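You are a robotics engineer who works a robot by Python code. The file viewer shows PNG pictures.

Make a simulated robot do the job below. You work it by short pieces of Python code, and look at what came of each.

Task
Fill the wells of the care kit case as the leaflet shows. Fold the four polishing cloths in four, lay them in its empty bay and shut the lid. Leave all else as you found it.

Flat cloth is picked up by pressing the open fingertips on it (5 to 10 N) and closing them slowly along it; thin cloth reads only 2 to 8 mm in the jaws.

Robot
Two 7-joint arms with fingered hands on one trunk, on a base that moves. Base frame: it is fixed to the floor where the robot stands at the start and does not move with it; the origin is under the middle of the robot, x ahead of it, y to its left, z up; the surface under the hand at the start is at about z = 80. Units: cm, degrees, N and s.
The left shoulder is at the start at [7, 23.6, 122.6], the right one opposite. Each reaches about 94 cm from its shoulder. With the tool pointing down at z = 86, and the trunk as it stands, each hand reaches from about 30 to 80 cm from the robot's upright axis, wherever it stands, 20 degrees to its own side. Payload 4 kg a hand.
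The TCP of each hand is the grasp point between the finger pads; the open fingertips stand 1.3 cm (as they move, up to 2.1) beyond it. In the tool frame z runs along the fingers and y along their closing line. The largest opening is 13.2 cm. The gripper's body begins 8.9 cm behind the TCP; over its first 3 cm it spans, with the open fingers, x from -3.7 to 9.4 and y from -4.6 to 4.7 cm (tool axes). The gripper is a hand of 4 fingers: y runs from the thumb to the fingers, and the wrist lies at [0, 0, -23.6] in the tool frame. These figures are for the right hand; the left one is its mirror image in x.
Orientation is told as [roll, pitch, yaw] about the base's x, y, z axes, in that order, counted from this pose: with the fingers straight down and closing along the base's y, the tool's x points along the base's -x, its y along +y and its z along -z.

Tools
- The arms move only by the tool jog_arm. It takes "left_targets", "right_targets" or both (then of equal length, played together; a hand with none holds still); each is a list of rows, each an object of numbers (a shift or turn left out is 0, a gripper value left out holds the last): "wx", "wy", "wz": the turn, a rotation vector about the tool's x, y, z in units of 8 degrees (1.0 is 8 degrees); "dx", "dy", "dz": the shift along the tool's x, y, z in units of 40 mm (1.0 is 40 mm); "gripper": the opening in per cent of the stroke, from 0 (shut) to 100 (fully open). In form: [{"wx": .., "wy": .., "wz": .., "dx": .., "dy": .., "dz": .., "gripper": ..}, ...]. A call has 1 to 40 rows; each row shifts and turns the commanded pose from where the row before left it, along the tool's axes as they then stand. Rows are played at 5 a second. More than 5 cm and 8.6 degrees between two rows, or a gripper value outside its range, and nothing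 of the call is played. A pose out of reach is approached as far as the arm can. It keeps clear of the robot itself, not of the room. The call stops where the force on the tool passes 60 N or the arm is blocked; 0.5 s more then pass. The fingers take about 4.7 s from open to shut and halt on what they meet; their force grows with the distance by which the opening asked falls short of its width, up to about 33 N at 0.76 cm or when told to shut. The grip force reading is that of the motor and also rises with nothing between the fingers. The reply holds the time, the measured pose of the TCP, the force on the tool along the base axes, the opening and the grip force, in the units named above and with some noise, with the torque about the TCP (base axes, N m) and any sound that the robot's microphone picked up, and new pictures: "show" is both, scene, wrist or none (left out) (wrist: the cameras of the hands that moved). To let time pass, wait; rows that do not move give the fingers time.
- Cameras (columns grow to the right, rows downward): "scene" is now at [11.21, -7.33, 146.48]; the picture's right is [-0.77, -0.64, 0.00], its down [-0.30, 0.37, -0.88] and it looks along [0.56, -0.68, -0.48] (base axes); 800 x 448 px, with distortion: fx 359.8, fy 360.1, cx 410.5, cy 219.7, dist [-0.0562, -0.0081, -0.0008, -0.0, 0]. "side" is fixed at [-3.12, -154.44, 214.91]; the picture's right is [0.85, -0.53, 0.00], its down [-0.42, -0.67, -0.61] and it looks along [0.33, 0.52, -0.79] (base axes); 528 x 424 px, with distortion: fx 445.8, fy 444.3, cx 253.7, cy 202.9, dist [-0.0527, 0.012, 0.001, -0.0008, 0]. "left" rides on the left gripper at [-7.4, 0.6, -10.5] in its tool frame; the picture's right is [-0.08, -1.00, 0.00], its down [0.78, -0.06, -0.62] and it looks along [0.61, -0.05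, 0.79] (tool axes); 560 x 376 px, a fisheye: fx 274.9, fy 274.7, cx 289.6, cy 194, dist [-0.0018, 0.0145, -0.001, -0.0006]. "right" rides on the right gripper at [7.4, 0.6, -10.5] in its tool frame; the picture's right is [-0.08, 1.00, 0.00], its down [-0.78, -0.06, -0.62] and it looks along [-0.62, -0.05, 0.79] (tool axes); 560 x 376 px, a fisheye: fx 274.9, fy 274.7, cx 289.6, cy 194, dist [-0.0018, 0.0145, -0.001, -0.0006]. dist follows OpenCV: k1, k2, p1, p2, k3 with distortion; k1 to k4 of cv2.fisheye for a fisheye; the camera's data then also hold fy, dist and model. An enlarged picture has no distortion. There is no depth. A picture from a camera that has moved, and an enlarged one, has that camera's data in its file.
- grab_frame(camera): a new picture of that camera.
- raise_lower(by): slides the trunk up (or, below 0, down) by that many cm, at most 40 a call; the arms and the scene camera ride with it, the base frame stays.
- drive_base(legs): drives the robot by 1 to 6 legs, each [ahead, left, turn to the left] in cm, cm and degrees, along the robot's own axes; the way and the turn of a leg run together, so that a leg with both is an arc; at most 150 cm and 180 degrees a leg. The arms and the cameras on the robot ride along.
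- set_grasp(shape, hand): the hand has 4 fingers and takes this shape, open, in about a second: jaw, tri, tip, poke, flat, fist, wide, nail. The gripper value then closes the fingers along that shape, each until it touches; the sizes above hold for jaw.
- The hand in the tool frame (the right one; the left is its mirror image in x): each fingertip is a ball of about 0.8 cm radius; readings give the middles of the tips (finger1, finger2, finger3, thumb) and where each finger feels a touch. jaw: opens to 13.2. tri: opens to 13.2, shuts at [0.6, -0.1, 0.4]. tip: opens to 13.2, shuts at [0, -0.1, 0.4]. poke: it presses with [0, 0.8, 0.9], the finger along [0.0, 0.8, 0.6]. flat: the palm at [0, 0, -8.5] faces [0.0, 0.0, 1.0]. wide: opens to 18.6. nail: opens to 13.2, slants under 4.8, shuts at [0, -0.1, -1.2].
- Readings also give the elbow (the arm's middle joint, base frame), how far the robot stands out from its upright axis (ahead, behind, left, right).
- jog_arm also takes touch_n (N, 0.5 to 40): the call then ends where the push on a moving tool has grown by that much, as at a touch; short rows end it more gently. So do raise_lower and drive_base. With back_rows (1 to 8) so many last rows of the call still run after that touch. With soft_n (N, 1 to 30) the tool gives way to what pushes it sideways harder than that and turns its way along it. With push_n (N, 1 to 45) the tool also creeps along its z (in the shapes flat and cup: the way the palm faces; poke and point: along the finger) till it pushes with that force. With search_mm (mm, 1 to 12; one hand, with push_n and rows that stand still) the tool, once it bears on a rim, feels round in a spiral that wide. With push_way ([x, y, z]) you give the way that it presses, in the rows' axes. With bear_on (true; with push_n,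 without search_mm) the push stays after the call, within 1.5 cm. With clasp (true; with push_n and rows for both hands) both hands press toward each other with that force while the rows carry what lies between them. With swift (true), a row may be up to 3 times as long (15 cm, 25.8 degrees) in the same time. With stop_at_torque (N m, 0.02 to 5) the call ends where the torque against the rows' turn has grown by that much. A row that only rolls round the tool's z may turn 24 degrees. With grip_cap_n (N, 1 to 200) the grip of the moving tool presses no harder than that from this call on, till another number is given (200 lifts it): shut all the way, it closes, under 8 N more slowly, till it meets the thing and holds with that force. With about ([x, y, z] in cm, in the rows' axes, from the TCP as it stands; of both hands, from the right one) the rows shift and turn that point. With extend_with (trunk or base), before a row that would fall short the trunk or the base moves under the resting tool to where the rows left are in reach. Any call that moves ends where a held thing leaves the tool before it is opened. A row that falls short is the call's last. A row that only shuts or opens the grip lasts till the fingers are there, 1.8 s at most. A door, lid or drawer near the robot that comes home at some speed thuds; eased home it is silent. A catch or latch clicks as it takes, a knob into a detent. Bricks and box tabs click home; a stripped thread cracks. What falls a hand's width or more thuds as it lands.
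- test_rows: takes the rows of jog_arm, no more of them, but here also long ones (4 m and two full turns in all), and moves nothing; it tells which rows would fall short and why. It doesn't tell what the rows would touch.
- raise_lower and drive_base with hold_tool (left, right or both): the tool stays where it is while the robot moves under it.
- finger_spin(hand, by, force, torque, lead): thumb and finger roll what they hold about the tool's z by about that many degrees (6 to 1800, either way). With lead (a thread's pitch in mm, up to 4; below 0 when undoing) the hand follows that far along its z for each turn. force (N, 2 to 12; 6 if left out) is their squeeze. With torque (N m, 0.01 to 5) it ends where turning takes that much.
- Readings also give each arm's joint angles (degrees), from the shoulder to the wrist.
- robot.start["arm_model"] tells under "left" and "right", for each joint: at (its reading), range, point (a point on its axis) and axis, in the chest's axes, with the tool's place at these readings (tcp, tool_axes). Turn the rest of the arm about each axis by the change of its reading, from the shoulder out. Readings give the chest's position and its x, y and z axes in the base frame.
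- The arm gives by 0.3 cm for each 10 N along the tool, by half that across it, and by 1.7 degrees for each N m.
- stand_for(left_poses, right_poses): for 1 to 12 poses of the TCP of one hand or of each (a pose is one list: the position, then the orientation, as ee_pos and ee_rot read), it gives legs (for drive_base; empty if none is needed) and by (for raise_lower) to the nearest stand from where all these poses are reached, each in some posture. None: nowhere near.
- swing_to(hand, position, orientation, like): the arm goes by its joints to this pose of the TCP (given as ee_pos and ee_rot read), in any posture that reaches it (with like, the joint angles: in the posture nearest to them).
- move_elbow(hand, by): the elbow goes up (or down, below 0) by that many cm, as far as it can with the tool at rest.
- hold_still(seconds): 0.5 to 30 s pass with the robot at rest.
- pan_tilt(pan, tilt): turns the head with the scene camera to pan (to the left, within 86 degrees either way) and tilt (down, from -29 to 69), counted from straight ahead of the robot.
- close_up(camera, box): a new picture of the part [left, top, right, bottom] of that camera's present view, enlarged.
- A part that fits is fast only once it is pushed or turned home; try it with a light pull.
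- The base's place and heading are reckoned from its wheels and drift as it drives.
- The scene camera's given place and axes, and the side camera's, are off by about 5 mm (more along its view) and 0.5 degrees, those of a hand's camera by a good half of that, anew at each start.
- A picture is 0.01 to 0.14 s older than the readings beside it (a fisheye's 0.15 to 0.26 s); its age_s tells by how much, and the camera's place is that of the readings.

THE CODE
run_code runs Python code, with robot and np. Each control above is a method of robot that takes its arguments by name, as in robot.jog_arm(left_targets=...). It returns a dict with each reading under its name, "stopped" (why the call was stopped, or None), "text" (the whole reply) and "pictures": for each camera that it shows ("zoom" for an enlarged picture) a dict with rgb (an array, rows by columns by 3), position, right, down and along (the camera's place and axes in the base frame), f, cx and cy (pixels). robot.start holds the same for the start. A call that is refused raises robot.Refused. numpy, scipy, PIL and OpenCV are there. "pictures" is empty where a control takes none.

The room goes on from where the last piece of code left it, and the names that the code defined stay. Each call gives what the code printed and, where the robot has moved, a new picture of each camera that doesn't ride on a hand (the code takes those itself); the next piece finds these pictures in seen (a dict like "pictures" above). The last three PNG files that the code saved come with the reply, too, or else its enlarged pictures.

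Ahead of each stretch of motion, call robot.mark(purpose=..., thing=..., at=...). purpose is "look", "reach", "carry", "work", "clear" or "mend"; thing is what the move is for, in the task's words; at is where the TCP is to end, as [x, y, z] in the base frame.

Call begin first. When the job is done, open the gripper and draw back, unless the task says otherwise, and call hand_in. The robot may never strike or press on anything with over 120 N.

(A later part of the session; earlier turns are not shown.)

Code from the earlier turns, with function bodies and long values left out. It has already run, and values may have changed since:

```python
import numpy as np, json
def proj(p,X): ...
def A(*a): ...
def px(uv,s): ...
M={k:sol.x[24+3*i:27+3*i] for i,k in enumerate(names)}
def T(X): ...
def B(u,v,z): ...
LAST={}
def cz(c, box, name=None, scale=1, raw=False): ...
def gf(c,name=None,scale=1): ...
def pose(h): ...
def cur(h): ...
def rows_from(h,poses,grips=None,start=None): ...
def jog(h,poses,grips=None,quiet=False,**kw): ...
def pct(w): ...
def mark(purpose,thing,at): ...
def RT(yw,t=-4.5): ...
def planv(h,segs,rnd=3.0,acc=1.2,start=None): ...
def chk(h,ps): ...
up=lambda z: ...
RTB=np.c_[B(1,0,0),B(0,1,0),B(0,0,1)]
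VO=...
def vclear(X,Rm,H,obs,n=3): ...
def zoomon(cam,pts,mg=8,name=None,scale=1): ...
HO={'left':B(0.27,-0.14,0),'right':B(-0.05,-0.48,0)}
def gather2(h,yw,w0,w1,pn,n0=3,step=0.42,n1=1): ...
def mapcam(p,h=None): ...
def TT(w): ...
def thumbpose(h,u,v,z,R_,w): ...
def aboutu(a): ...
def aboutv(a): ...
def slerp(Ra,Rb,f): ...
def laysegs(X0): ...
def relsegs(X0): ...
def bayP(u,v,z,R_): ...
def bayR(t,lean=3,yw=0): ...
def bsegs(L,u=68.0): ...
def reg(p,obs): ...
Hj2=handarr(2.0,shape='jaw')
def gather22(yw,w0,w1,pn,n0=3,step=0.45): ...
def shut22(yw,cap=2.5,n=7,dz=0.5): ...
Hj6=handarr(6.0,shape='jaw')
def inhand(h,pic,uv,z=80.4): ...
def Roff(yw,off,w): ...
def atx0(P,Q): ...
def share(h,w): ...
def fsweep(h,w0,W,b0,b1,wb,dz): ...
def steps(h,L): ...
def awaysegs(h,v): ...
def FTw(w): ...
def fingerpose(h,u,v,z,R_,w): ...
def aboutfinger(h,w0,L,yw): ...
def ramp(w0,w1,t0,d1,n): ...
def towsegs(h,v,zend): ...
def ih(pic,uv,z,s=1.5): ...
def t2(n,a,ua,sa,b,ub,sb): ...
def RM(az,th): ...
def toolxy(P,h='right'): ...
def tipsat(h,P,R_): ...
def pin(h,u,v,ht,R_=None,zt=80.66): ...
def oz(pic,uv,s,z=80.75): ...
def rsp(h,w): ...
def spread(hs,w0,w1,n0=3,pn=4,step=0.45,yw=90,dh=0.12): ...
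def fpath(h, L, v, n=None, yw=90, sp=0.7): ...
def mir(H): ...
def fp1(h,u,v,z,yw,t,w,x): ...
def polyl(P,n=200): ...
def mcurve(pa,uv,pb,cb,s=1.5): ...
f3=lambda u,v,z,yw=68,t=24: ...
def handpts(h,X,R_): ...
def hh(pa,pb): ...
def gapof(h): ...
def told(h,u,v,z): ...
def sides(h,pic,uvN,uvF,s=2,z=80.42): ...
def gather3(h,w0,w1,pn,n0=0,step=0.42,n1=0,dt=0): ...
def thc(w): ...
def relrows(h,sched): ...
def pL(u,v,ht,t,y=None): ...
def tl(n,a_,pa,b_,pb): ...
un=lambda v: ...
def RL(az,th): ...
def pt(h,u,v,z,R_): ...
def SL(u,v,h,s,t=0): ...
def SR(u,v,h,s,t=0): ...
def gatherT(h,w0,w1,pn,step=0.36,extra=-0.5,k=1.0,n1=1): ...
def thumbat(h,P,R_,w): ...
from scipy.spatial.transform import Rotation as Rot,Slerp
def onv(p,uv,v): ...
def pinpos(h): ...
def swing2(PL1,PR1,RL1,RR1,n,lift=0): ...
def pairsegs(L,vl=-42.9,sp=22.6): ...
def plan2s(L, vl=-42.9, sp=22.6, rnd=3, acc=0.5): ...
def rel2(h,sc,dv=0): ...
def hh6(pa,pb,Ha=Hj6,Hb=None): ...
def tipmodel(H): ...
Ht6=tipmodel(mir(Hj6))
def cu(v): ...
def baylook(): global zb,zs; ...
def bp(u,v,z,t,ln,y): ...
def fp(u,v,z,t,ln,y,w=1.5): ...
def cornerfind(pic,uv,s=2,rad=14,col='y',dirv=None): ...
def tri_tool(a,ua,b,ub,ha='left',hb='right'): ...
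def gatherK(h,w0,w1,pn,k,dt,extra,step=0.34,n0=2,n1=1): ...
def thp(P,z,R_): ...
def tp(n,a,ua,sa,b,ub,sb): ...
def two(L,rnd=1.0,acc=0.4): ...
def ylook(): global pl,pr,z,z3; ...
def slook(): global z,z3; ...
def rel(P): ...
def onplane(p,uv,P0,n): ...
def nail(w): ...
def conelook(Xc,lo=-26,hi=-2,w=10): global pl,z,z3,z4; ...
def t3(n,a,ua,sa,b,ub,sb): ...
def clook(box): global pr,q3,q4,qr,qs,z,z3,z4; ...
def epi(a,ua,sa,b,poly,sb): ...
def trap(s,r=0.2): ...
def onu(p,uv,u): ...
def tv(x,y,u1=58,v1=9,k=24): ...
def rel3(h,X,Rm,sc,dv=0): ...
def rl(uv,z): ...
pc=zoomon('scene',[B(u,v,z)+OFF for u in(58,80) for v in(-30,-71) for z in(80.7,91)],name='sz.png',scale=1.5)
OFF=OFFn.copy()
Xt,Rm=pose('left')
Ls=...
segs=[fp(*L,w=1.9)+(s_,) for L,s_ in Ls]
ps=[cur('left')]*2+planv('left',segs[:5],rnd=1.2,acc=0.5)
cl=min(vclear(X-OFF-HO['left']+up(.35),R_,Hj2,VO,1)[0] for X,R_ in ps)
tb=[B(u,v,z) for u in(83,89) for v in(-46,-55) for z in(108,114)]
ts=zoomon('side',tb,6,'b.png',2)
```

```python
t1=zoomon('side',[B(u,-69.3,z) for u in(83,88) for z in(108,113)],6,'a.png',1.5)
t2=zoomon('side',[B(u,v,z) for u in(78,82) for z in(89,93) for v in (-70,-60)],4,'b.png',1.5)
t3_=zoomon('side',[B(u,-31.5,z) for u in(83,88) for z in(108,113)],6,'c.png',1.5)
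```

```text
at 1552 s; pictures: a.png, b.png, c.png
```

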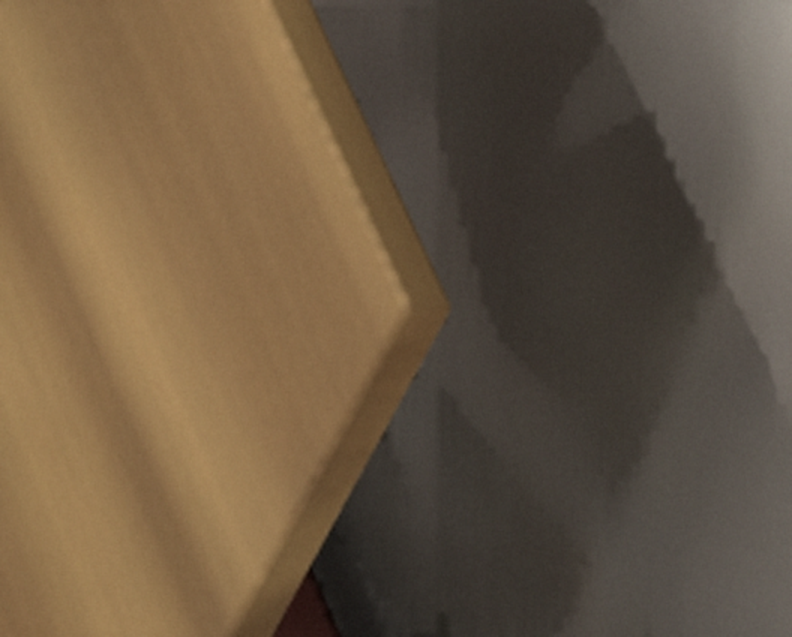

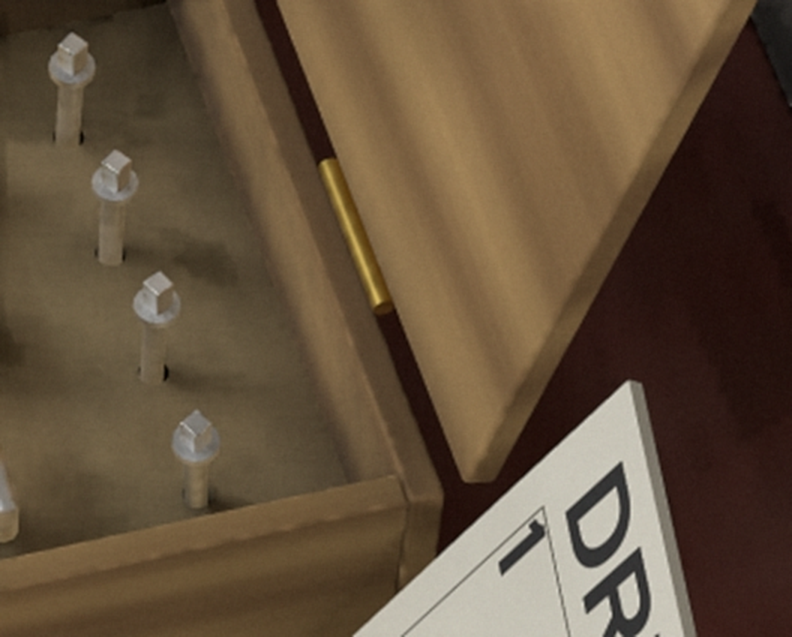

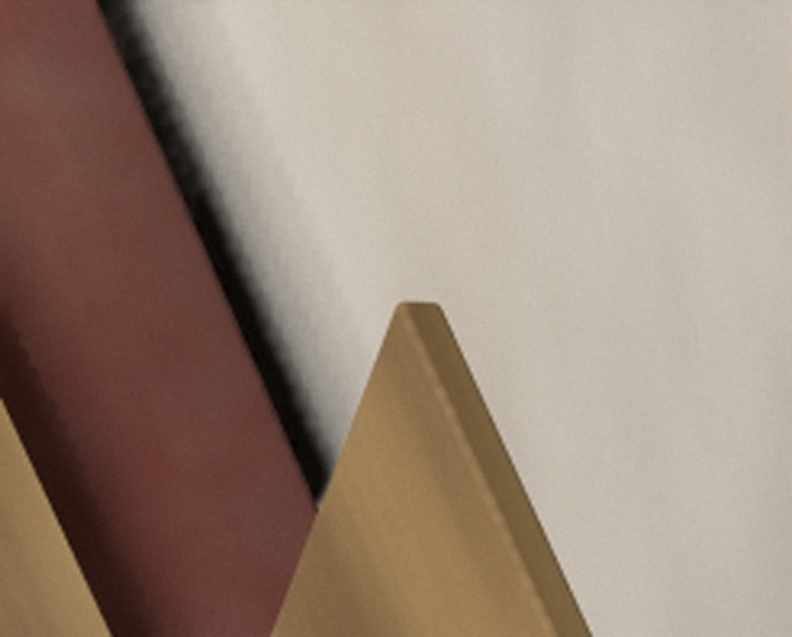

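```python
def ov(p,uv,s,v): return onv(p,px(uv,s),v)
TRi=ov(t1,(411,305),1.5,-69.35);TRo=ov(t1,(451,309),1.5,-69.35);TLi=ov(t3_,(402,300),1.5,-31.47);TLo=ov(t3_,(440,302),1.5,-31.47)
BRi=ov(t2,(464,482),1.5,-69.35);BRo=ov(t2,(491,483),1.5,-69.35);rim=ov(t2,(444,497),1.5,-69.35)
print(TRi,TRo,TLi,TLo,BRi,BRo,'rim',rim)
d=TRi-BRi;print('len',np.hypot(d[0],d[2]),'ang',180-np.degrees(np.arctan2(d[2],d[0])))
Sc=mapcam(pc)
t3('hinge R end',Sc,(946,65),1.5,t2,(383,309),1.5);t3('hinge L end',Sc,(850,65),1.5,t2,(327,163),1.5)
dl=un(B(d[0],0,d[2]));nl=np.cross(B(0,1,0),dl);print(T(dl),T(nl))
P0=B(*TRi)
for off in (0.0,0.15,0.3):
    print(off)
    for nm,uv in [('L tip in',(485,254)),('R tip in',(583,477)),('L base in',(456,324)),('R base in',(555,540))]:
        q=onplane(ts,px(uv,2),P0+nl*off,nl);print('  ',nm,T(q),'out',round((q-P0)@dl,2))
print(ov(ts,(608,475),2,-53.0),ov(ts,(583,477),2,-53.0))
```

```text
[ 85.7  -69.35 110.83] [ 86.31 -69.35 110.56] [ 85.62 -31.47 110.86] [ 86.27 -31.47 110.69] [ 80.26 -69.35  90.72] [ 80.89 -69.35  90.46] rim [ 79.85 -69.35  90.3 ]
len 20.832803459928286 ang 105.13692356081553
hinge R end [ 79.94 -64.57  90.55] 0.1
hinge L end [ 79.95 -60.48  90.58] 0.08
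[0.26 0.   0.97] [ 0.97  0.   -0.26]
0.0
   L tip in [ 86.16 -47.54 112.51] out 1.74
   R tip in [ 86.12 -53.34 112.39] out 1.61
   L base in [ 85.72 -47.6  110.9 ] out 0.08
   R base in [ 85.72 -53.37 110.92] out 0.09
0.15
   L tip in [ 86.25 -47.32 112.29] out 1.55
   R tip in [ 86.22 -53.13 112.16] out 1.42
   L base in [ 85.81 -47.38 110.67] out -0.12
   R base in [ 85.82 -53.16 110.69] out -0.1
0.3
   L tip in [ 86.34 -47.1  112.06] out 1.36
   R tip in [ 86.31 -52.91 111.93] out 1.22
   L base in [ 85.91 -47.15 110.44] out -0.32
   R base in [ 85.91 -52.95 110.46] out -0.3
[ 86.75 -53.   111.96] [ 86.27 -53.   112.02]
at 1552 s; pictures: none, as the robot has not moved
```

```python
HG=A(79.9,90.55);VT=-50.35
def rn(th): a_=np.radians(th);return A(-np.cos(a_),np.sin(a_)),A(np.sin(a_),np.cos(a_))
def lidpt(th,r_,n_): rh,nh=rn(th);q=HG+r_*rh+n_*nh;return B(q[0],VT,q[1])
def Hjw(w):
    f=(w-2)/4;return (Hj2[0]*(1-f)+Hj6[0]*f,Hj2[1],Hj2[2])
def fin(w): return A(0,w/2+0.8,0.5)
def lidpose(th,r_,n_,p,w,which='f'):
    R_=RT(90,90-p);loc=fin(w) if which=='f' else thc(w)
    return lidpt(th,r_,n_)-R_@loc+OFF+HO['left']-up(.35),R_
def true(X): return X-OFF-HO['left']+up(.35)
def lidclear(X,R_,w,th):
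    H=Hjw(w);t=(true(X)+H[0]@R_.T)@RTB;rh,nh=rn(th);q=t[:,[0,2]]-HG;r_=q@rh;n_=q@nh;v_=t[:,1]
    def box(r0,r1,n0,n1,v0,v1): return np.sqrt(np.maximum(0,np.maximum(r0-r_,r_-r1))**2+np.maximum(0,np.maximum(n0-n_,n_-n1))**2+np.maximum(0,np.maximum(v0-v_,v_-v1))**2)
    d=np.minimum(box(0.3,21.15,0.05,0.75,-69.35,-31.45),box(21.15,22.7,0.15,0.65,-53.25,-47.45))-H[1]
    th_=np.array([x.startswith('t') for x in H[2]]);i=np.argmin(np.where(th_,d,99));j=np.argmin(np.where(th_,99,d))
    return (round(float(d[i]),2),H[2][i]),(round(float(d[j]),2),H[2][j]),round(float((t[:,0]+H[1]).max()),1)
print(rn(105),Hj2[0].shape,Hj6[0].shape,Hj2[2]==Hj6[2],set(Hj2[2]),VO.keys())
g0=gf('scene');print('wall',oz(mapcam(g0),(280,83),1,80.66))
for w in (4.5,5,5.5):
  for p in (50,55):
    X,R_=lidpose(105.1,21.6,2.45,p,w,'t');print(w,p,T(true(X)),lidclear(X,R_,w,105.1),lidclear(*lidpose(105.1,25.5,2.45,p,w,'t'),w,105.1))
```

```text
(array([0.26, 0.97]), array([ 0.97, -0.26])) (223, 3) (223, 3) True {'ttip', 'sidel3', 'tl1', 'sidenail', 'tl3', 'tnail', 'fnail', 'tl2', 'sidePIP', 'fDIP', 'cam', 'fPIP', 'sidel2', 'tDIP', 'sidel1', 'wrist', 'fl2', 'tPIP', 'ftip', 'sidetip', 'fl3', 'sideDIP', 'fl1'} dict_keys(['plate', 'div', 'front', 'back', 'right', 'left', 'lid', 'wax', 'key', 'bottle', 'rods'])
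wall [ 94.58 -14.9   80.66]
4.5 50 [ 85.22 -50.35 108.98] ((-0.03, 'tDIP'), (0.27, 'sidetip'), 89.1) ((2.42, 'ttip'), (0.27, 'sidetip'), 90.1)
4.5 55 [ 85.07 -50.35 109.22] ((0.15, 'tDIP'), (0.71, 'ftip'), 89.1) ((2.41, 'ttip'), (0.71, 'ftip'), 90.1)
5 50 [ 85.02 -50.35 108.82] ((-0.08, 'tDIP'), (0.56, 'sidetip'), 89.1) ((2.42, 'ttip'), (0.56, 'ftip'), 90.1)
5 55 [ 84.87 -50.35 109.07] ((0.1, 'tDIP'), (1.03, 'sidetip'), 89.1) ((2.41, 'ttip'), (1.03, 'ftip'), 90.1)
5.5 50 [ 84.83 -50.35 108.66] ((-0.12, 'tDIP'), (0.85, 'ftip'), 89.1) ((2.42, 'ttip'), (0.85, 'ftip'), 90.1)
5.5 55 [ 84.66 -50.35 108.93] ((0.05, 'tDIP'), (1.36, 'ftip'), 89.1) ((2.41, 'ttip'), (1.36, 'ftip'), 90.1)
at 1552 s; pictures: none, as the robot has not moved
```

```python
print(LAST['chest position'] if 'chest position' in LAST else [ (k,LAST[k]) for k in LAST if 'chest' in k])
def approach(p,w,n_=2.9):
    pre=lidpose(105.1,25.2,n_,p,w,'t');ins=lidpose(105.1,21.6,n_,p,w,'t')
    mid=(told('left',68,-50.3,106),Rot.from_matrix([cur('left')[1]]).as_matrix()[0])
    sl_=Slerp([0,1],Rot.from_matrix([cur('left')[1],pre[1]]))
    segs=[(told('left',68,-50.3,105),sl_(0.5).as_matrix(),3.6),(pre[0]+B(-7,0,1.2),pre[1],3.0),(pre[0],pre[1],1.6)]
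    return planv('left',segs,rnd=3,acc=0.8),pre,ins
for p in (52,56,60,64):
    ps,pre,ins=approach(p,6);print(p,len(ps),chk('left',ps+[ins]),lidclear(*ins,6,105.1),min(lidclear(X,R_,6,105.1)[0] for X,R_ in ps),min(lidclear(X,R_,6,105.1)[1] for X,R_ in ps))
```

```text
[-16.39, -50.75, 133.82]
52 23 True ((0.25, 'tDIP'), (0.9, 'ftip'), 89.5) (1.32, 'ttip') (0.9, 'ftip')
56 23 True ((0.4, 'tDIP'), (1.33, 'ftip'), 89.5) (1.31, 'ttip') (1.33, 'ftip')
60 23 True ((0.55, 'tDIP'), (1.73, 'sidetip'), 89.5) (1.31, 'ttip') (1.73, 'ftip')
24 rows: left hand would fall short: row 22, 23 (row 22: the arm is stretched; short by 0.7 cm and 0.0 degrees; no clear posture reaches the last pose from here; it does with the base 10.0 cm ahead and 0.0 to the left; it does with the tool turned by [-9.0, -29.0, 0.0] degrees about the base axes; with extend_with the robot looks for a place from which the rows are in reach)
64 23 False ((0.69, 'tDIP'), (2.11, 'ftip'), 89.4) (1.31, 'ttip') (2.11, 'ftip')
at 1552 s; pictures: scene, side
```

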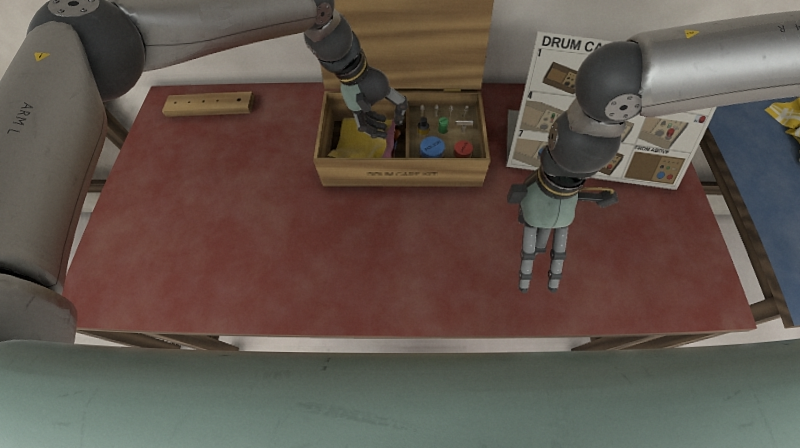

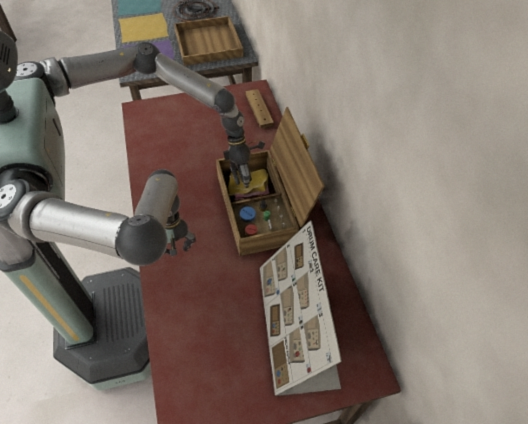

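```python
lz=gf('left','c.png',2);L=mapcam(lz,'left')
z2=cz('side',[218,150,278,205],'b.png',1.8)
rz=zoomon('right',[B(u,v,z)+OFF for u in(62,78) for v in(-33,-50) for z in(84,90)],4,'a.png',1.6)
t3('far R corner',L,(513,31),2,z2,(711,567),1.8)
t3('near L corner',L,(97,334),2,z2,(243,280),1.8)
for uv in [(470,110),(450,145),(447,170),(455,205),(452,235)]: print(uv,epi(L,uv,2,z2,[(711,567),(660,545),(600,528),(560,527),(520,548),(480,582),(440,603),(380,607),(300,610),(208,630)],1.8))
print([oz(z2,(208,630),1.8,z) for z in (83,84,85,86)])
```

```text
far R corner [ 73.79 -48.08  86.82] 0.01
near L corner [ 64.04 -32.72  84.94] 0.45
(470, 110) (array([ 71.28, -46.8 ,  87.61]), np.float64(0.02), array([608., 530.]))
(450, 145) (array([ 70.17, -46.29,  87.48]), np.float64(0.01), array([563., 527.]))
(447, 170) (array([ 69.31, -46.3 ,  87.14]), np.float64(0.0), array([532., 542.]))
(455, 205) (array([ 68.  , -46.71,  86.65]), np.float64(0.01), array([489., 574.]))
(452, 235) (array([ 66.71, -46.78,  85.97]), np.float64(0.0), array([443., 601.]))
[array([ 60.77, -43.84,  83.  ]), array([ 60.65, -44.63,  84.  ]), array([ 60.52, -45.42,  85.  ]), array([ 60.39, -46.22,  86.  ])]
at 1552 s; pictures: c.png, b.png, a.png
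```

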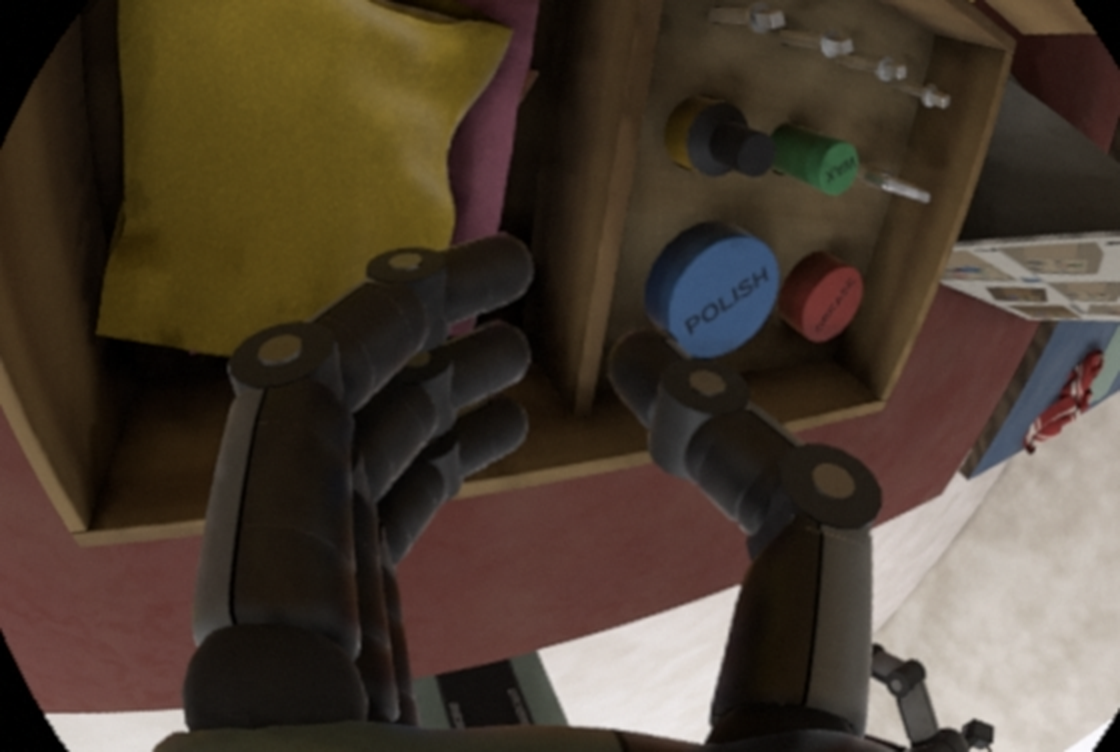

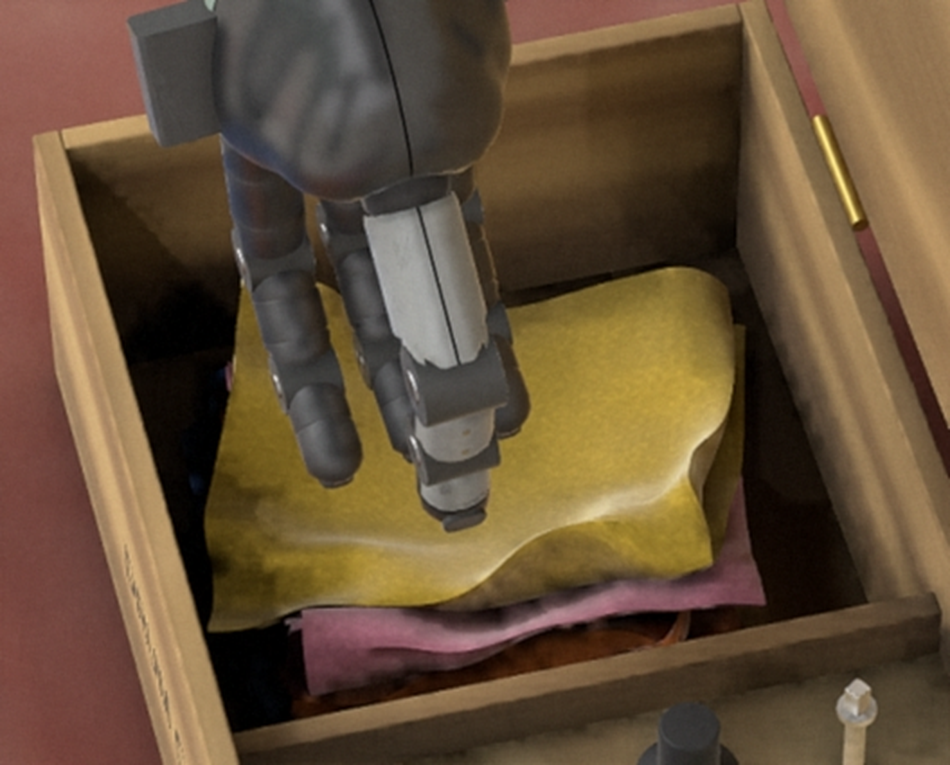

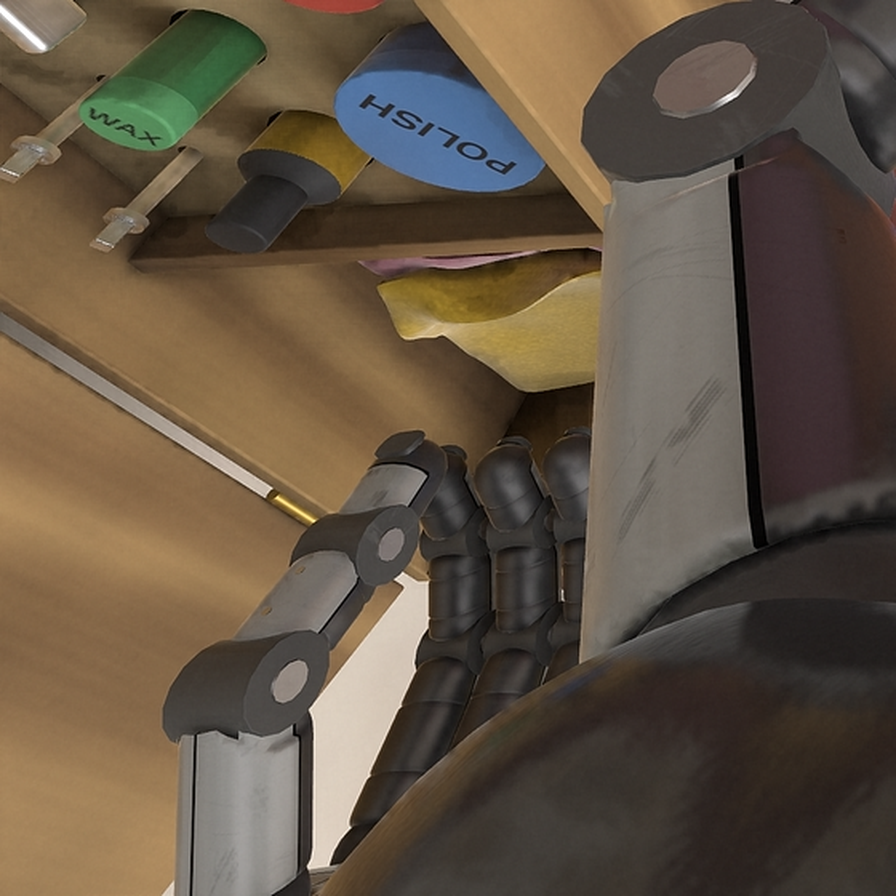

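```python
ps,pre,ins=approach(57,6,2.8)
cl=min(vclear(true(X),R_,Hj6,{k:f for k,f in VO.items() if k!='lid'},1)[0] for X,R_ in ps[2:]);print(len(ps),cl,min(lidclear(X,R_,6,105.1)[0] for X,R_ in ps),min(lidclear(X,R_,6,105.1)[1] for X,R_ in ps),min(hh6(p,pose('right'),Hj6,Ht6)[0] for p in ps))
if cl[0]>1.5 and chk('left',ps+[ins]):
    mark('reach','lid of the care kit case',ins[0])
    r=jog('left',ps,[None]*3+[pct(6)]*(len(ps)-3),grip_cap_n=200);print(LAST['left_fingertips'])
    ts=zoomon('side',[B(u,v,z) for u in(79,92) for v in(-46,-55) for z in(106,117)],4,'b.png',1.8)
    l=gf('left','c.png',2)
    z1=cz('scene',[310,80,495,190],'a.png',1.4)
```

```text
23 (4.57, 'sidetip', 'front') (1.34, 'ttip') (1.53, 'ftip') 26.19
t=1557.9 stopped=None
 left T=[ 85.83 -51.9  111.94] rot=[-33.     0.    90.23] F=[-0.89 -0.18  0.4 ] w=5.95 gf=0.0 q=[  87  -13  -33    8  -35  -55 -120]
 left joints allow a turn about the tool's z of: [50.0, -300.0]
[[-2.28, 3.85, 0.52], [0.01, 3.78, 0.49], [2.33, 3.74, 0.51], [0.0, -4.01, 0.42]]
at 1558 s; pictures: scene, side, b.png, c.png, a.png
```

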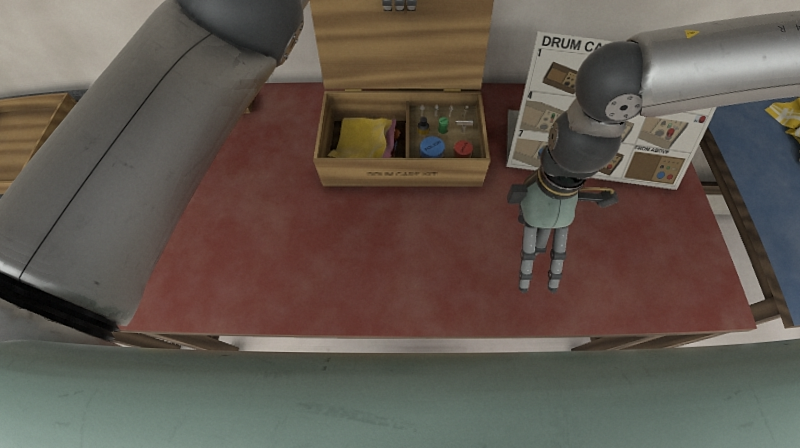

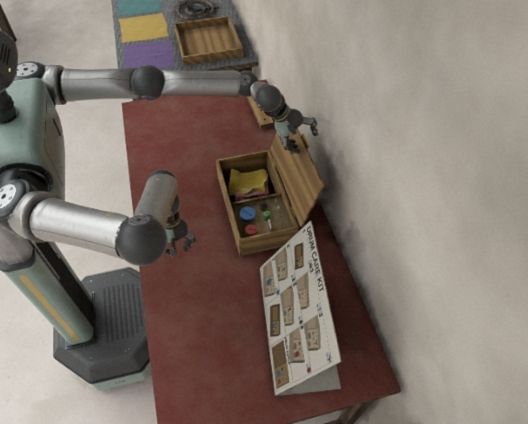

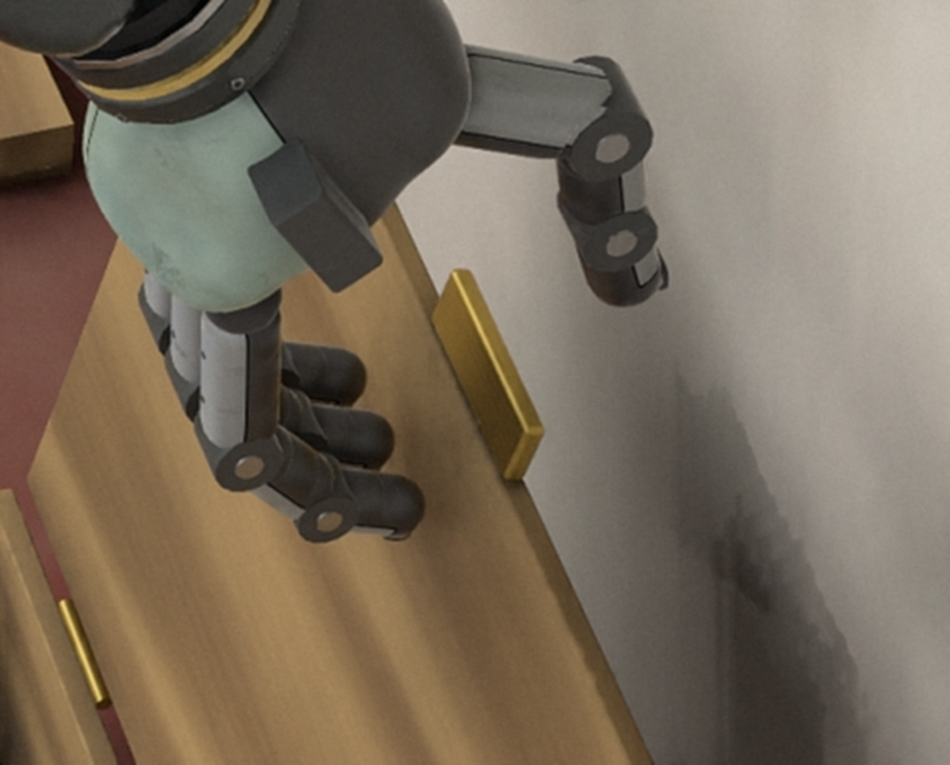

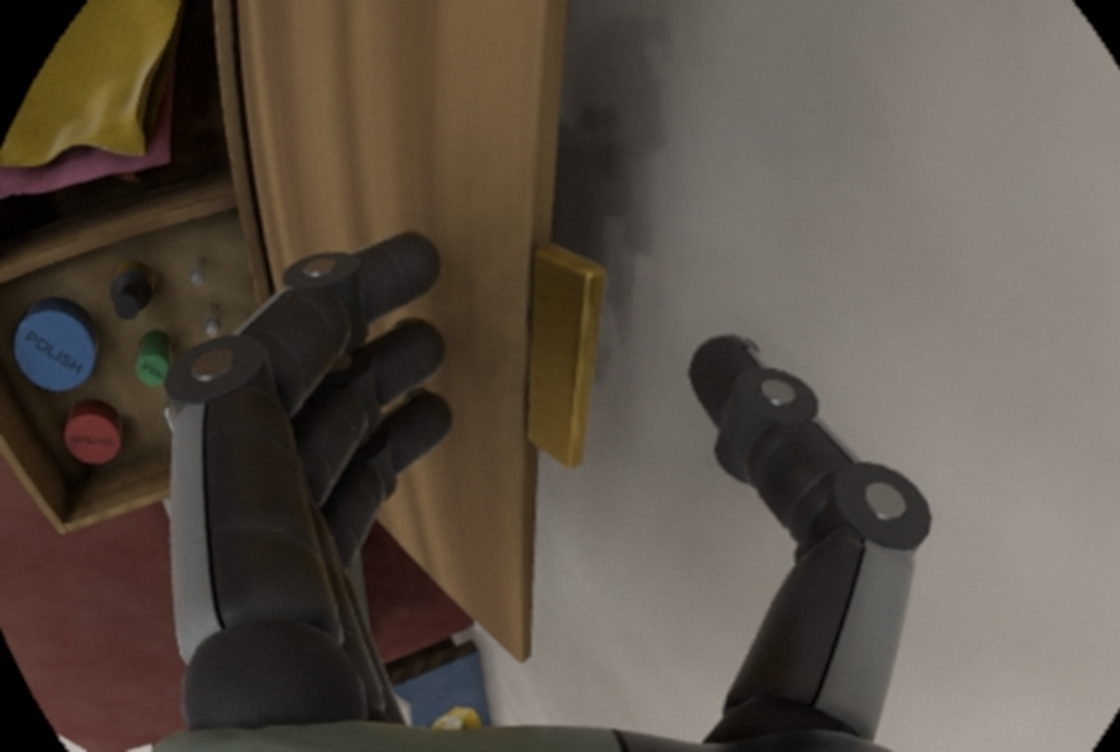

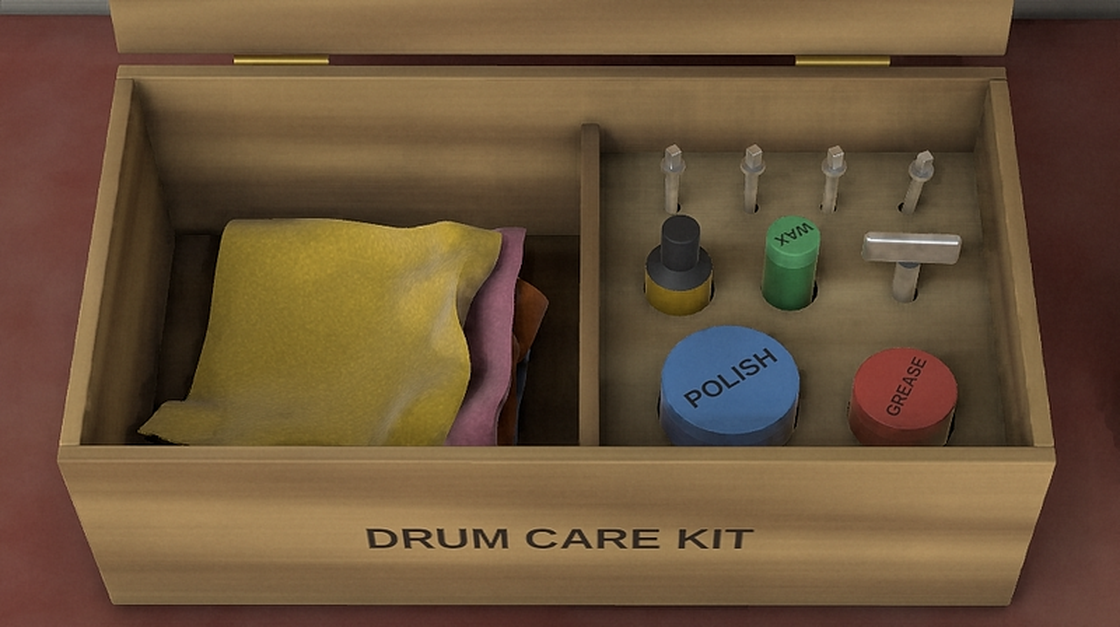

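```python
L=mapcam(l,'left')
for nm,P in [('L tip in',lidpt(105.1,22.7,0.15)+B(0,2.9,0)),('R tip in',lidpt(105.1,22.7,0.15)-B(0,2.9,0)),('L tip out',lidpt(105.1,22.7,0.65)+B(0,2.9,0)),('L base',lidpt(105.1,21.15,0.15)+B(0,2.9,0)),('R base',lidpt(105.1,21.15,0.15)-B(0,2.9,0)),('lid R corner',lidpt(105.1,21.15,0.05)+B(0,-19,0))]:
    print(nm,((proj(L,P[None])[0]+.5)*2-.5).round(0),((proj(ts,P[None])[0]+.5)*1.8-.5).round(0))
X,Rm=pose('left');print([((proj(ts,(true(X)+Rm@A(*t))[None])[0]+.5)*1.8-.5).round(0) for t in LAST['left_fingertips']])
lf=cz('side',[255,215,350,400],'a.png',1.8)
lf2=cz('scene',[600,100,715,195],'b.png',1.4)
```

```text
L tip in [594. 258.] [444. 271.]
R tip in [573. 456.] [518. 431.]
L tip out [609. 252.] [462. 272.]
L base [542. 235.] [424. 318.]
R base [532. 428.] [496. 477.]
lid R corner [525. 661.] [713. 963.]
[array([321., 390.]), array([350., 450.]), array([381., 515.]), array([615., 279.])]
at 1558 s; pictures: a.png, b.png
```

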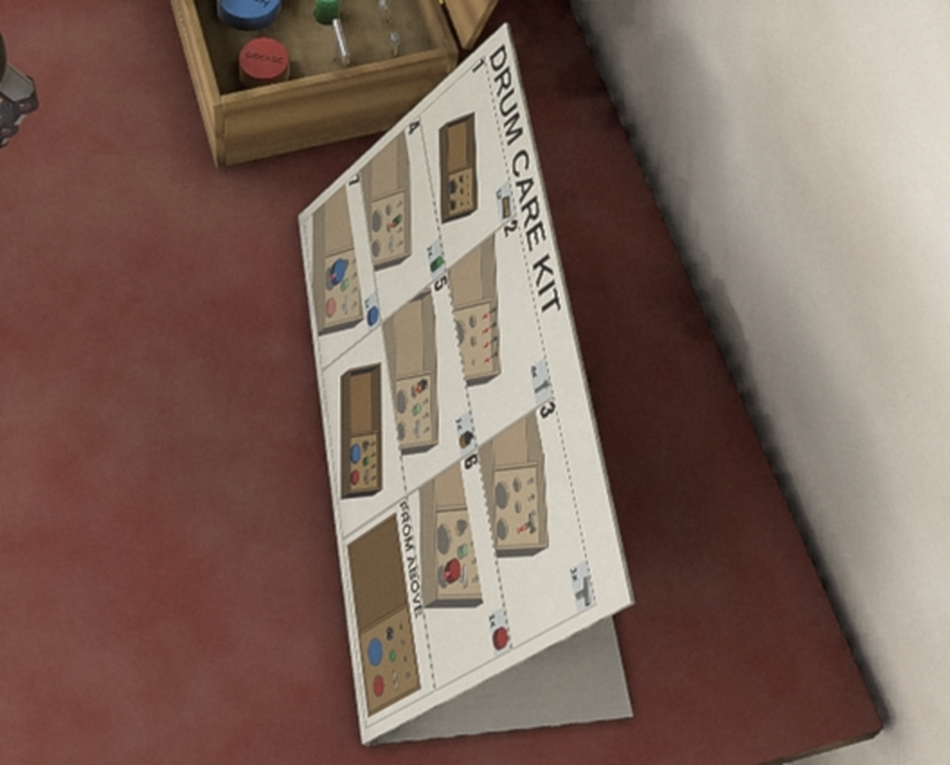

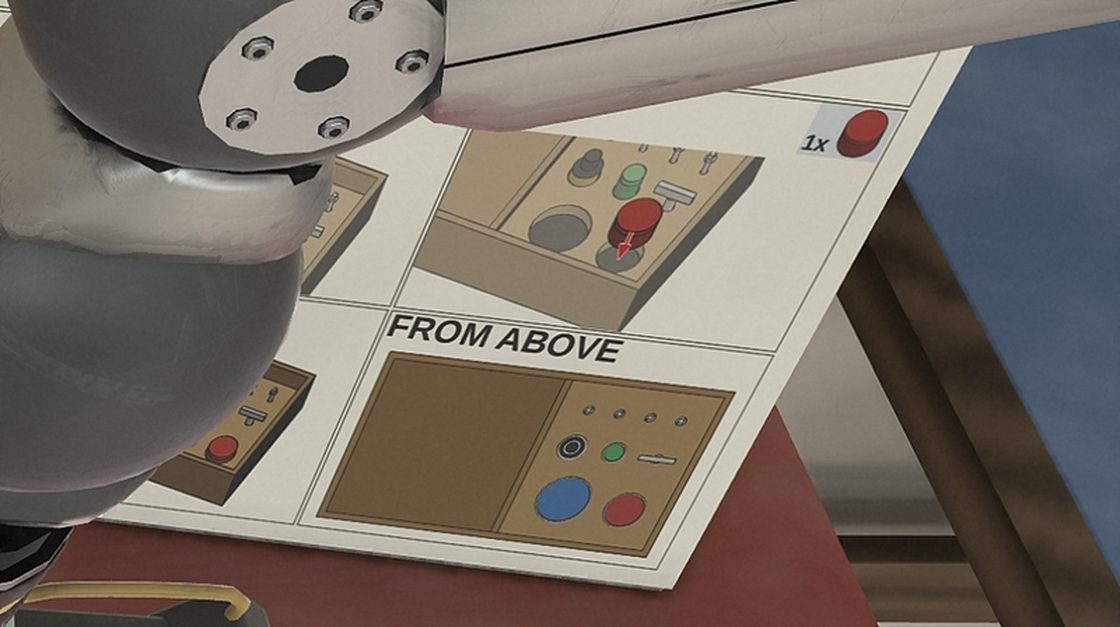

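```python
def arcspec(th):
    p=float(np.interp(th,[0,62,110],[30,57,57]));w=float(np.interp(th,[0,82,90,98,103],[1.9,1.9,2.3,3.5,4.6]))
    m=np.radians(th-p);rt=21.5
    rf=rt-(w+1.75)*np.sin(m) if m>0 else 21.5
    rf=rf+float(np.interp(th,[0,5,14],[0.95,0.9,0]))
    return p,w,rf
def arcpose(th):
    p,w,rf=arcspec(th);n_=float(np.interp(rf,[21,21.5],[-0.75,-0.65]));return lidpose(th,rf,n_,p,w,'f')
for th in (103,100,97,94,90,85,80,70,60,45,30,15,8,4,0):
    p,w,rf=arcspec(th);X,R_=arcpose(th);print(th,round(p),round(w,1),round(rf,1),T(true(X)).round(1),lidclear(X,R_,w,th)[:2],vclear(true(X),R_,Hjw(w),{k:f for k,f in VO.items() if k!='lid'},1))
print(lidclear(*lidpose(105.1,21.6,2.55,57,5,'t'),5,105.1),T(true(lidpose(105.1,21.6,2.55,57,5,'t')[0])))
```

```text
103 57 4.6 16.9 [ 85.3 -50.3 109.3] ((1.26, 'tDIP'), (0.02, 'ftip')) [(16.26, 'fnail', 'back')]
100 57 3.9 17.6 [ 84.3 -50.3 110. ] ((1.21, 'tDIP'), (0.02, 'ftip')) [(16.91, 'fnail', 'back')]
97 57 3.4 18.2 [ 83.2 -50.4 110.5] ((1.15, 'tDIP'), (0.02, 'sidetip')) [(17.48, 'fnail', 'back')]
94 57 2.9 18.7 [ 82.1 -50.4 110.9] ((1.1, 'tl1'), (0.02, 'ftip')) [(17.93, 'fnail', 'back')]
90 57 2.3 19.3 [ 80.5 -50.3 111.3] ((0.92, 'tl1'), (0.02, 'ftip')) [(18.48, 'fnail', 'back')]
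85 57 2.0 19.7 [ 78.7 -50.4 111.5] ((0.95, 'ttip'), (0.02, 'ftip')) [(18.8, 'fnail', 'back')]
80 57 1.9 20.1 [ 76.9 -50.3 111.6] ((0.96, 'ttip'), (0.02, 'ftip')) [(19.05, 'fnail', 'back')]
70 57 1.9 20.7 [ 73.3 -50.3 111.1] ((1.17, 'ttip'), (0.02, 'ftip')) [(19.2, 'sidenail', 'bottle')]
60 56 1.9 21.3 [ 69.8 -50.4 110. ] ((1.32, 'ttip'), (-0.02, 'ftip')) [(18.14, 'sidenail', 'bottle')]
45 50 1.9 21.5 [ 65.2 -50.3 106.8] ((1.34, 'ttip'), (0.0, 'ftip')) [(14.37, 'fDIP', 'front')]
30 43 1.9 21.5 [ 61.8 -50.4 102.4] ((1.27, 'ttip'), (0.0, 'ftip')) [(9.36, 'fDIP', 'front')]
15 37 1.9 21.5 [ 59.6 -50.4  97.2] ((1.12, 'ttip'), (0.0, 'ftip')) [(4.13, 'fl1', 'front')]
8 33 1.9 22.1 [ 58.5 -50.3  94.7] ((1.03, 'ttip'), (0.02, 'ftip')) [(1.82, 'fnail', 'front')]
4 32 1.9 22.4 [ 58.  -50.3  93.2] ((0.97, 'ttip'), (0.02, 'ftip')) [(0.71, 'fnail', 'front')]
0 30 1.9 22.4 [ 57.9 -50.3  91.7] ((0.9, 'ttip'), (0.02, 'ftip')) [(0.57, 'ftip', 'front')]
((0.25, 'tDIP'), (1.12, 'sidetip'), 89.2) [ 84.9  -50.35 109.15]
at 1558 s; pictures: none, as the robot has not moved
```

```python
ps=[];gs=[]
for f in (0.12,0.36,0.64,0.88,1.0):
    w=6-1.0*f;ps.append(lidpose(105.1,25.2-3.6*f,2.8-0.25*f,57,w,'t'));gs.append(pct(w))
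for th in (103.2,101.2,99,96.5,94,91.5,89,86.5,84,81.5,79.5,78.2,77.8):
    ps.append(arcpose(th));gs.append(pct(arcspec(th)[1]))
rest=[arcpose(th) for th in np.arange(74,-1,-4)]
if chk('left',ps+rest):
    mark('work','lid of the care kit case',arcpose(0)[0])
    r=jog('left',ps,gs,touch_n=8);print(LAST['left_fingertips'],LAST['left_touch'],[x for x in r['text'].split('\n') if 'sound' in x or 'heard' in x])
    ts=zoomon('side',[B(u,v,z) for u in(68,86) for v in(-44,-70) for z in(104,117)],4,'b.png',1.8)
    l=gf('left','c.png',2)
```

```text
t=1563.9 stopped=None
 left T=[ 76.21 -51.96 111.18] rot=[-32.6    0.1   89.73] F=[-0.67 -0.21  0.6 ] w=1.82 gf=0.0 q=[ 63  -6 -19  58 -71 -85 -89]
 left joints allow a turn about the tool's z of: [160.0, -320.0]
[[-2.29, 1.75, 0.66], [0.01, 1.91, 0.56], [2.28, 1.77, 0.66], [-0.02, -1.9, 0.33]] [None, None, None, [0.11, -4.33, 1.36]] []
at 1564 s; pictures: scene, side, b.png, c.png
```

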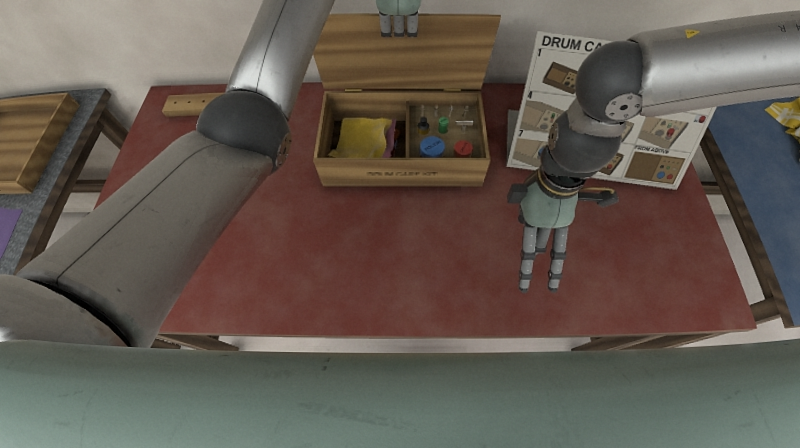

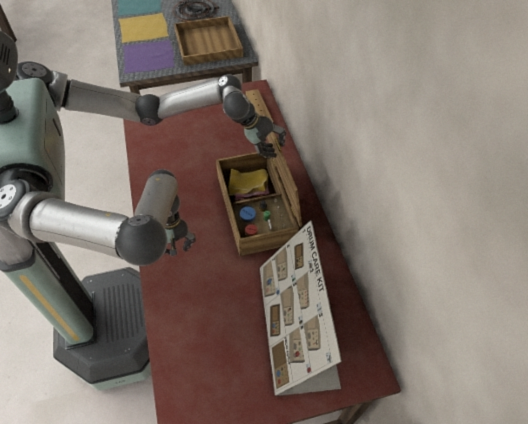

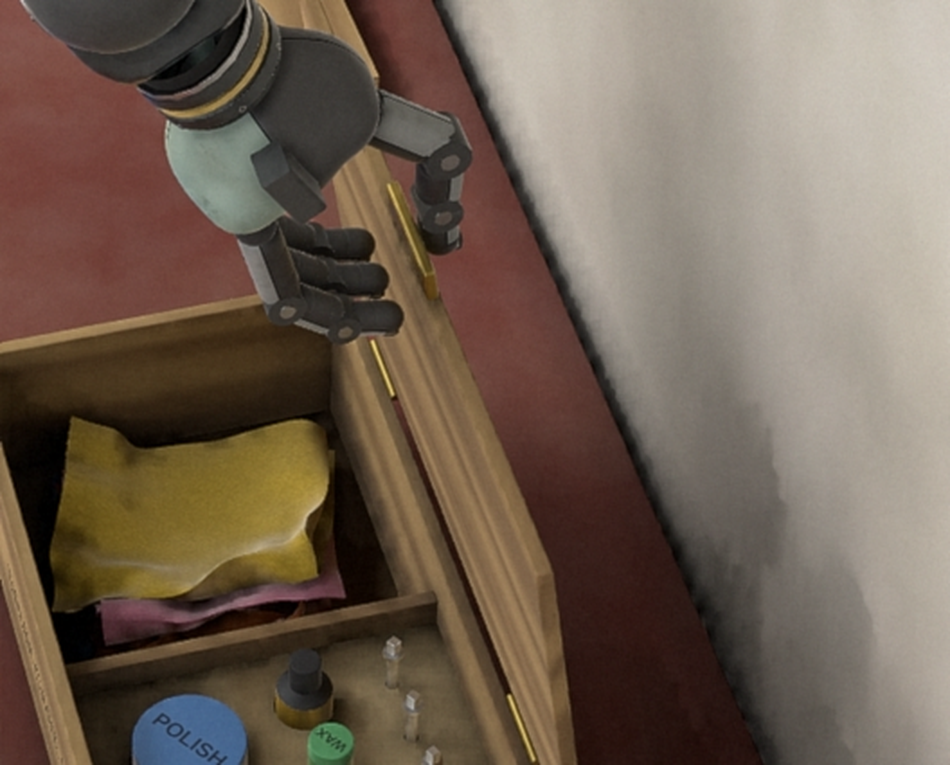

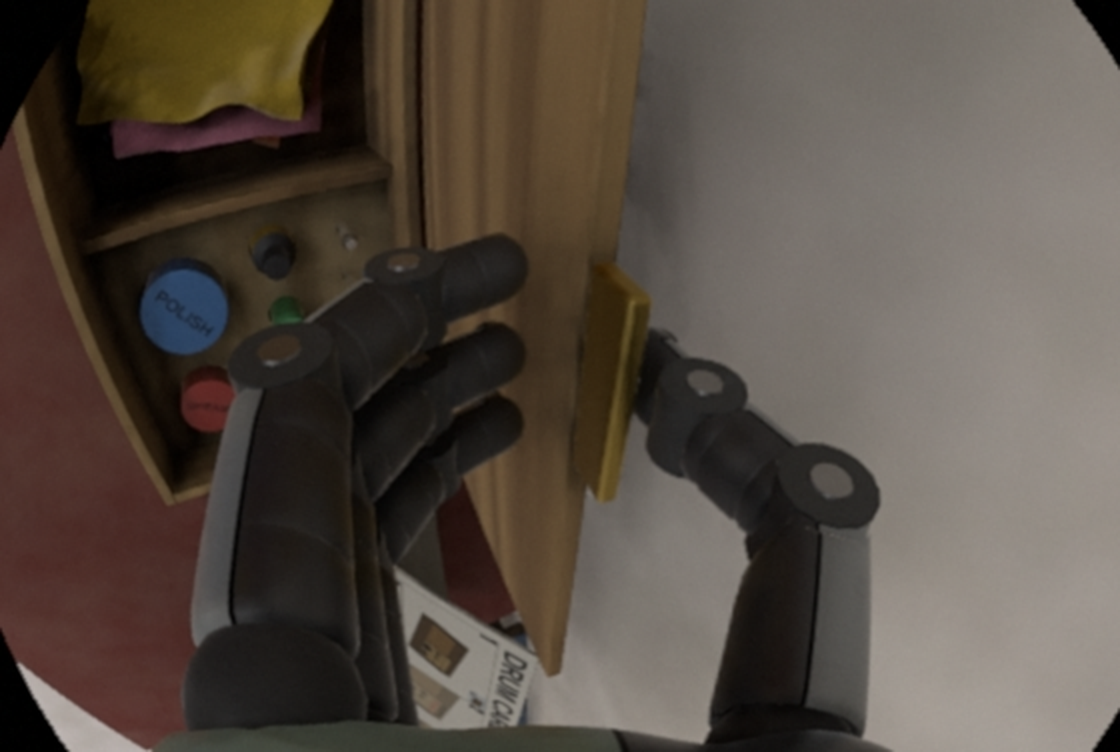

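```python
print(T(A(*LAST['left_elbow'])),T(A(*LAST['right_elbow'])))
n=22;ths=77.8+(8-77.8)*trap(np.arange(1,n+1)/n,0.2)
ps=[arcpose(float(t)) for t in ths];rest=[arcpose(t) for t in (4,0,-2)]
rt=robot.test_rows(left_targets=rows_from('left',ps+rest));print(rt['text'])
print(min(hh6(p,pose('right'),Hj2,Ht6)[0] for p in ps+rest))
print(robot.start['arm_model']['left'].keys() if isinstance(robot.start['arm_model']['left'],dict) else robot.start['arm_model']['left'])
print([j['range'] for j in robot.start['arm_model']['left']['joints']] if 'joints' in robot.start['arm_model']['left'] else robot.start['arm_model']['left'])
```

```text
[ 38.74 -34.72 120.78] [ 33.24 -97.7  141.2 ]
every row is in reach
left fingertips at the last pose, as now bent (base frame): [[40.0, -64.7, 88.7], [39.2, -66.9, 88.8], [38.6, -69.1, 88.7], [40.9, -67.4, 92.0]]
12.65
dict_keys(['at', 'range', 'point', 'axis', 'slides', 'tcp', 'tool_axes'])
{'at': [145.25, 0.12, -120.18, 89.24, -60.61, 55.25, -91.24], 'range': [[-66.0, 170.0], [-23.0, 147.0], [-147.0, 147.0], [2.0, 144.0], [-84.0, 84.0], [-115.0, 115.0], [-172.0, 172.0]], 'point': [[6.82, 16.28, -0.09], [6.82, 23.61, -0.1], [12.75, 23.63, 8.47], [27.88, 20.98, 27.58], [41.48, -3.2, 22.52], [47.96, -3.09, 18.1], [48.0, -3.11, 12.6]], 'axis': [[0.0, -1.0, 0.0005], [-0.8224, 0.0003, 0.5689], [-0.5689, -0.0025, -0.8224], [0.7103, 0.5025, -0.4929], [-0.5633, -0.0141, -0.8261], [-0.0192, 0.9998, -0.0039], [-0.0081, 0.0038, 1.0]], 'slides': [False, False, False, False, False, False, False], 'tcp': [48.15, -3.18, -5.53], 'tool_axes': [[-1.0, 0.0024, -0.0081], [0.0025, 1.0, -0.0038], [0.0081, -0.0038, -1.0]]}
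at 1564 s; pictures: scene, side
```

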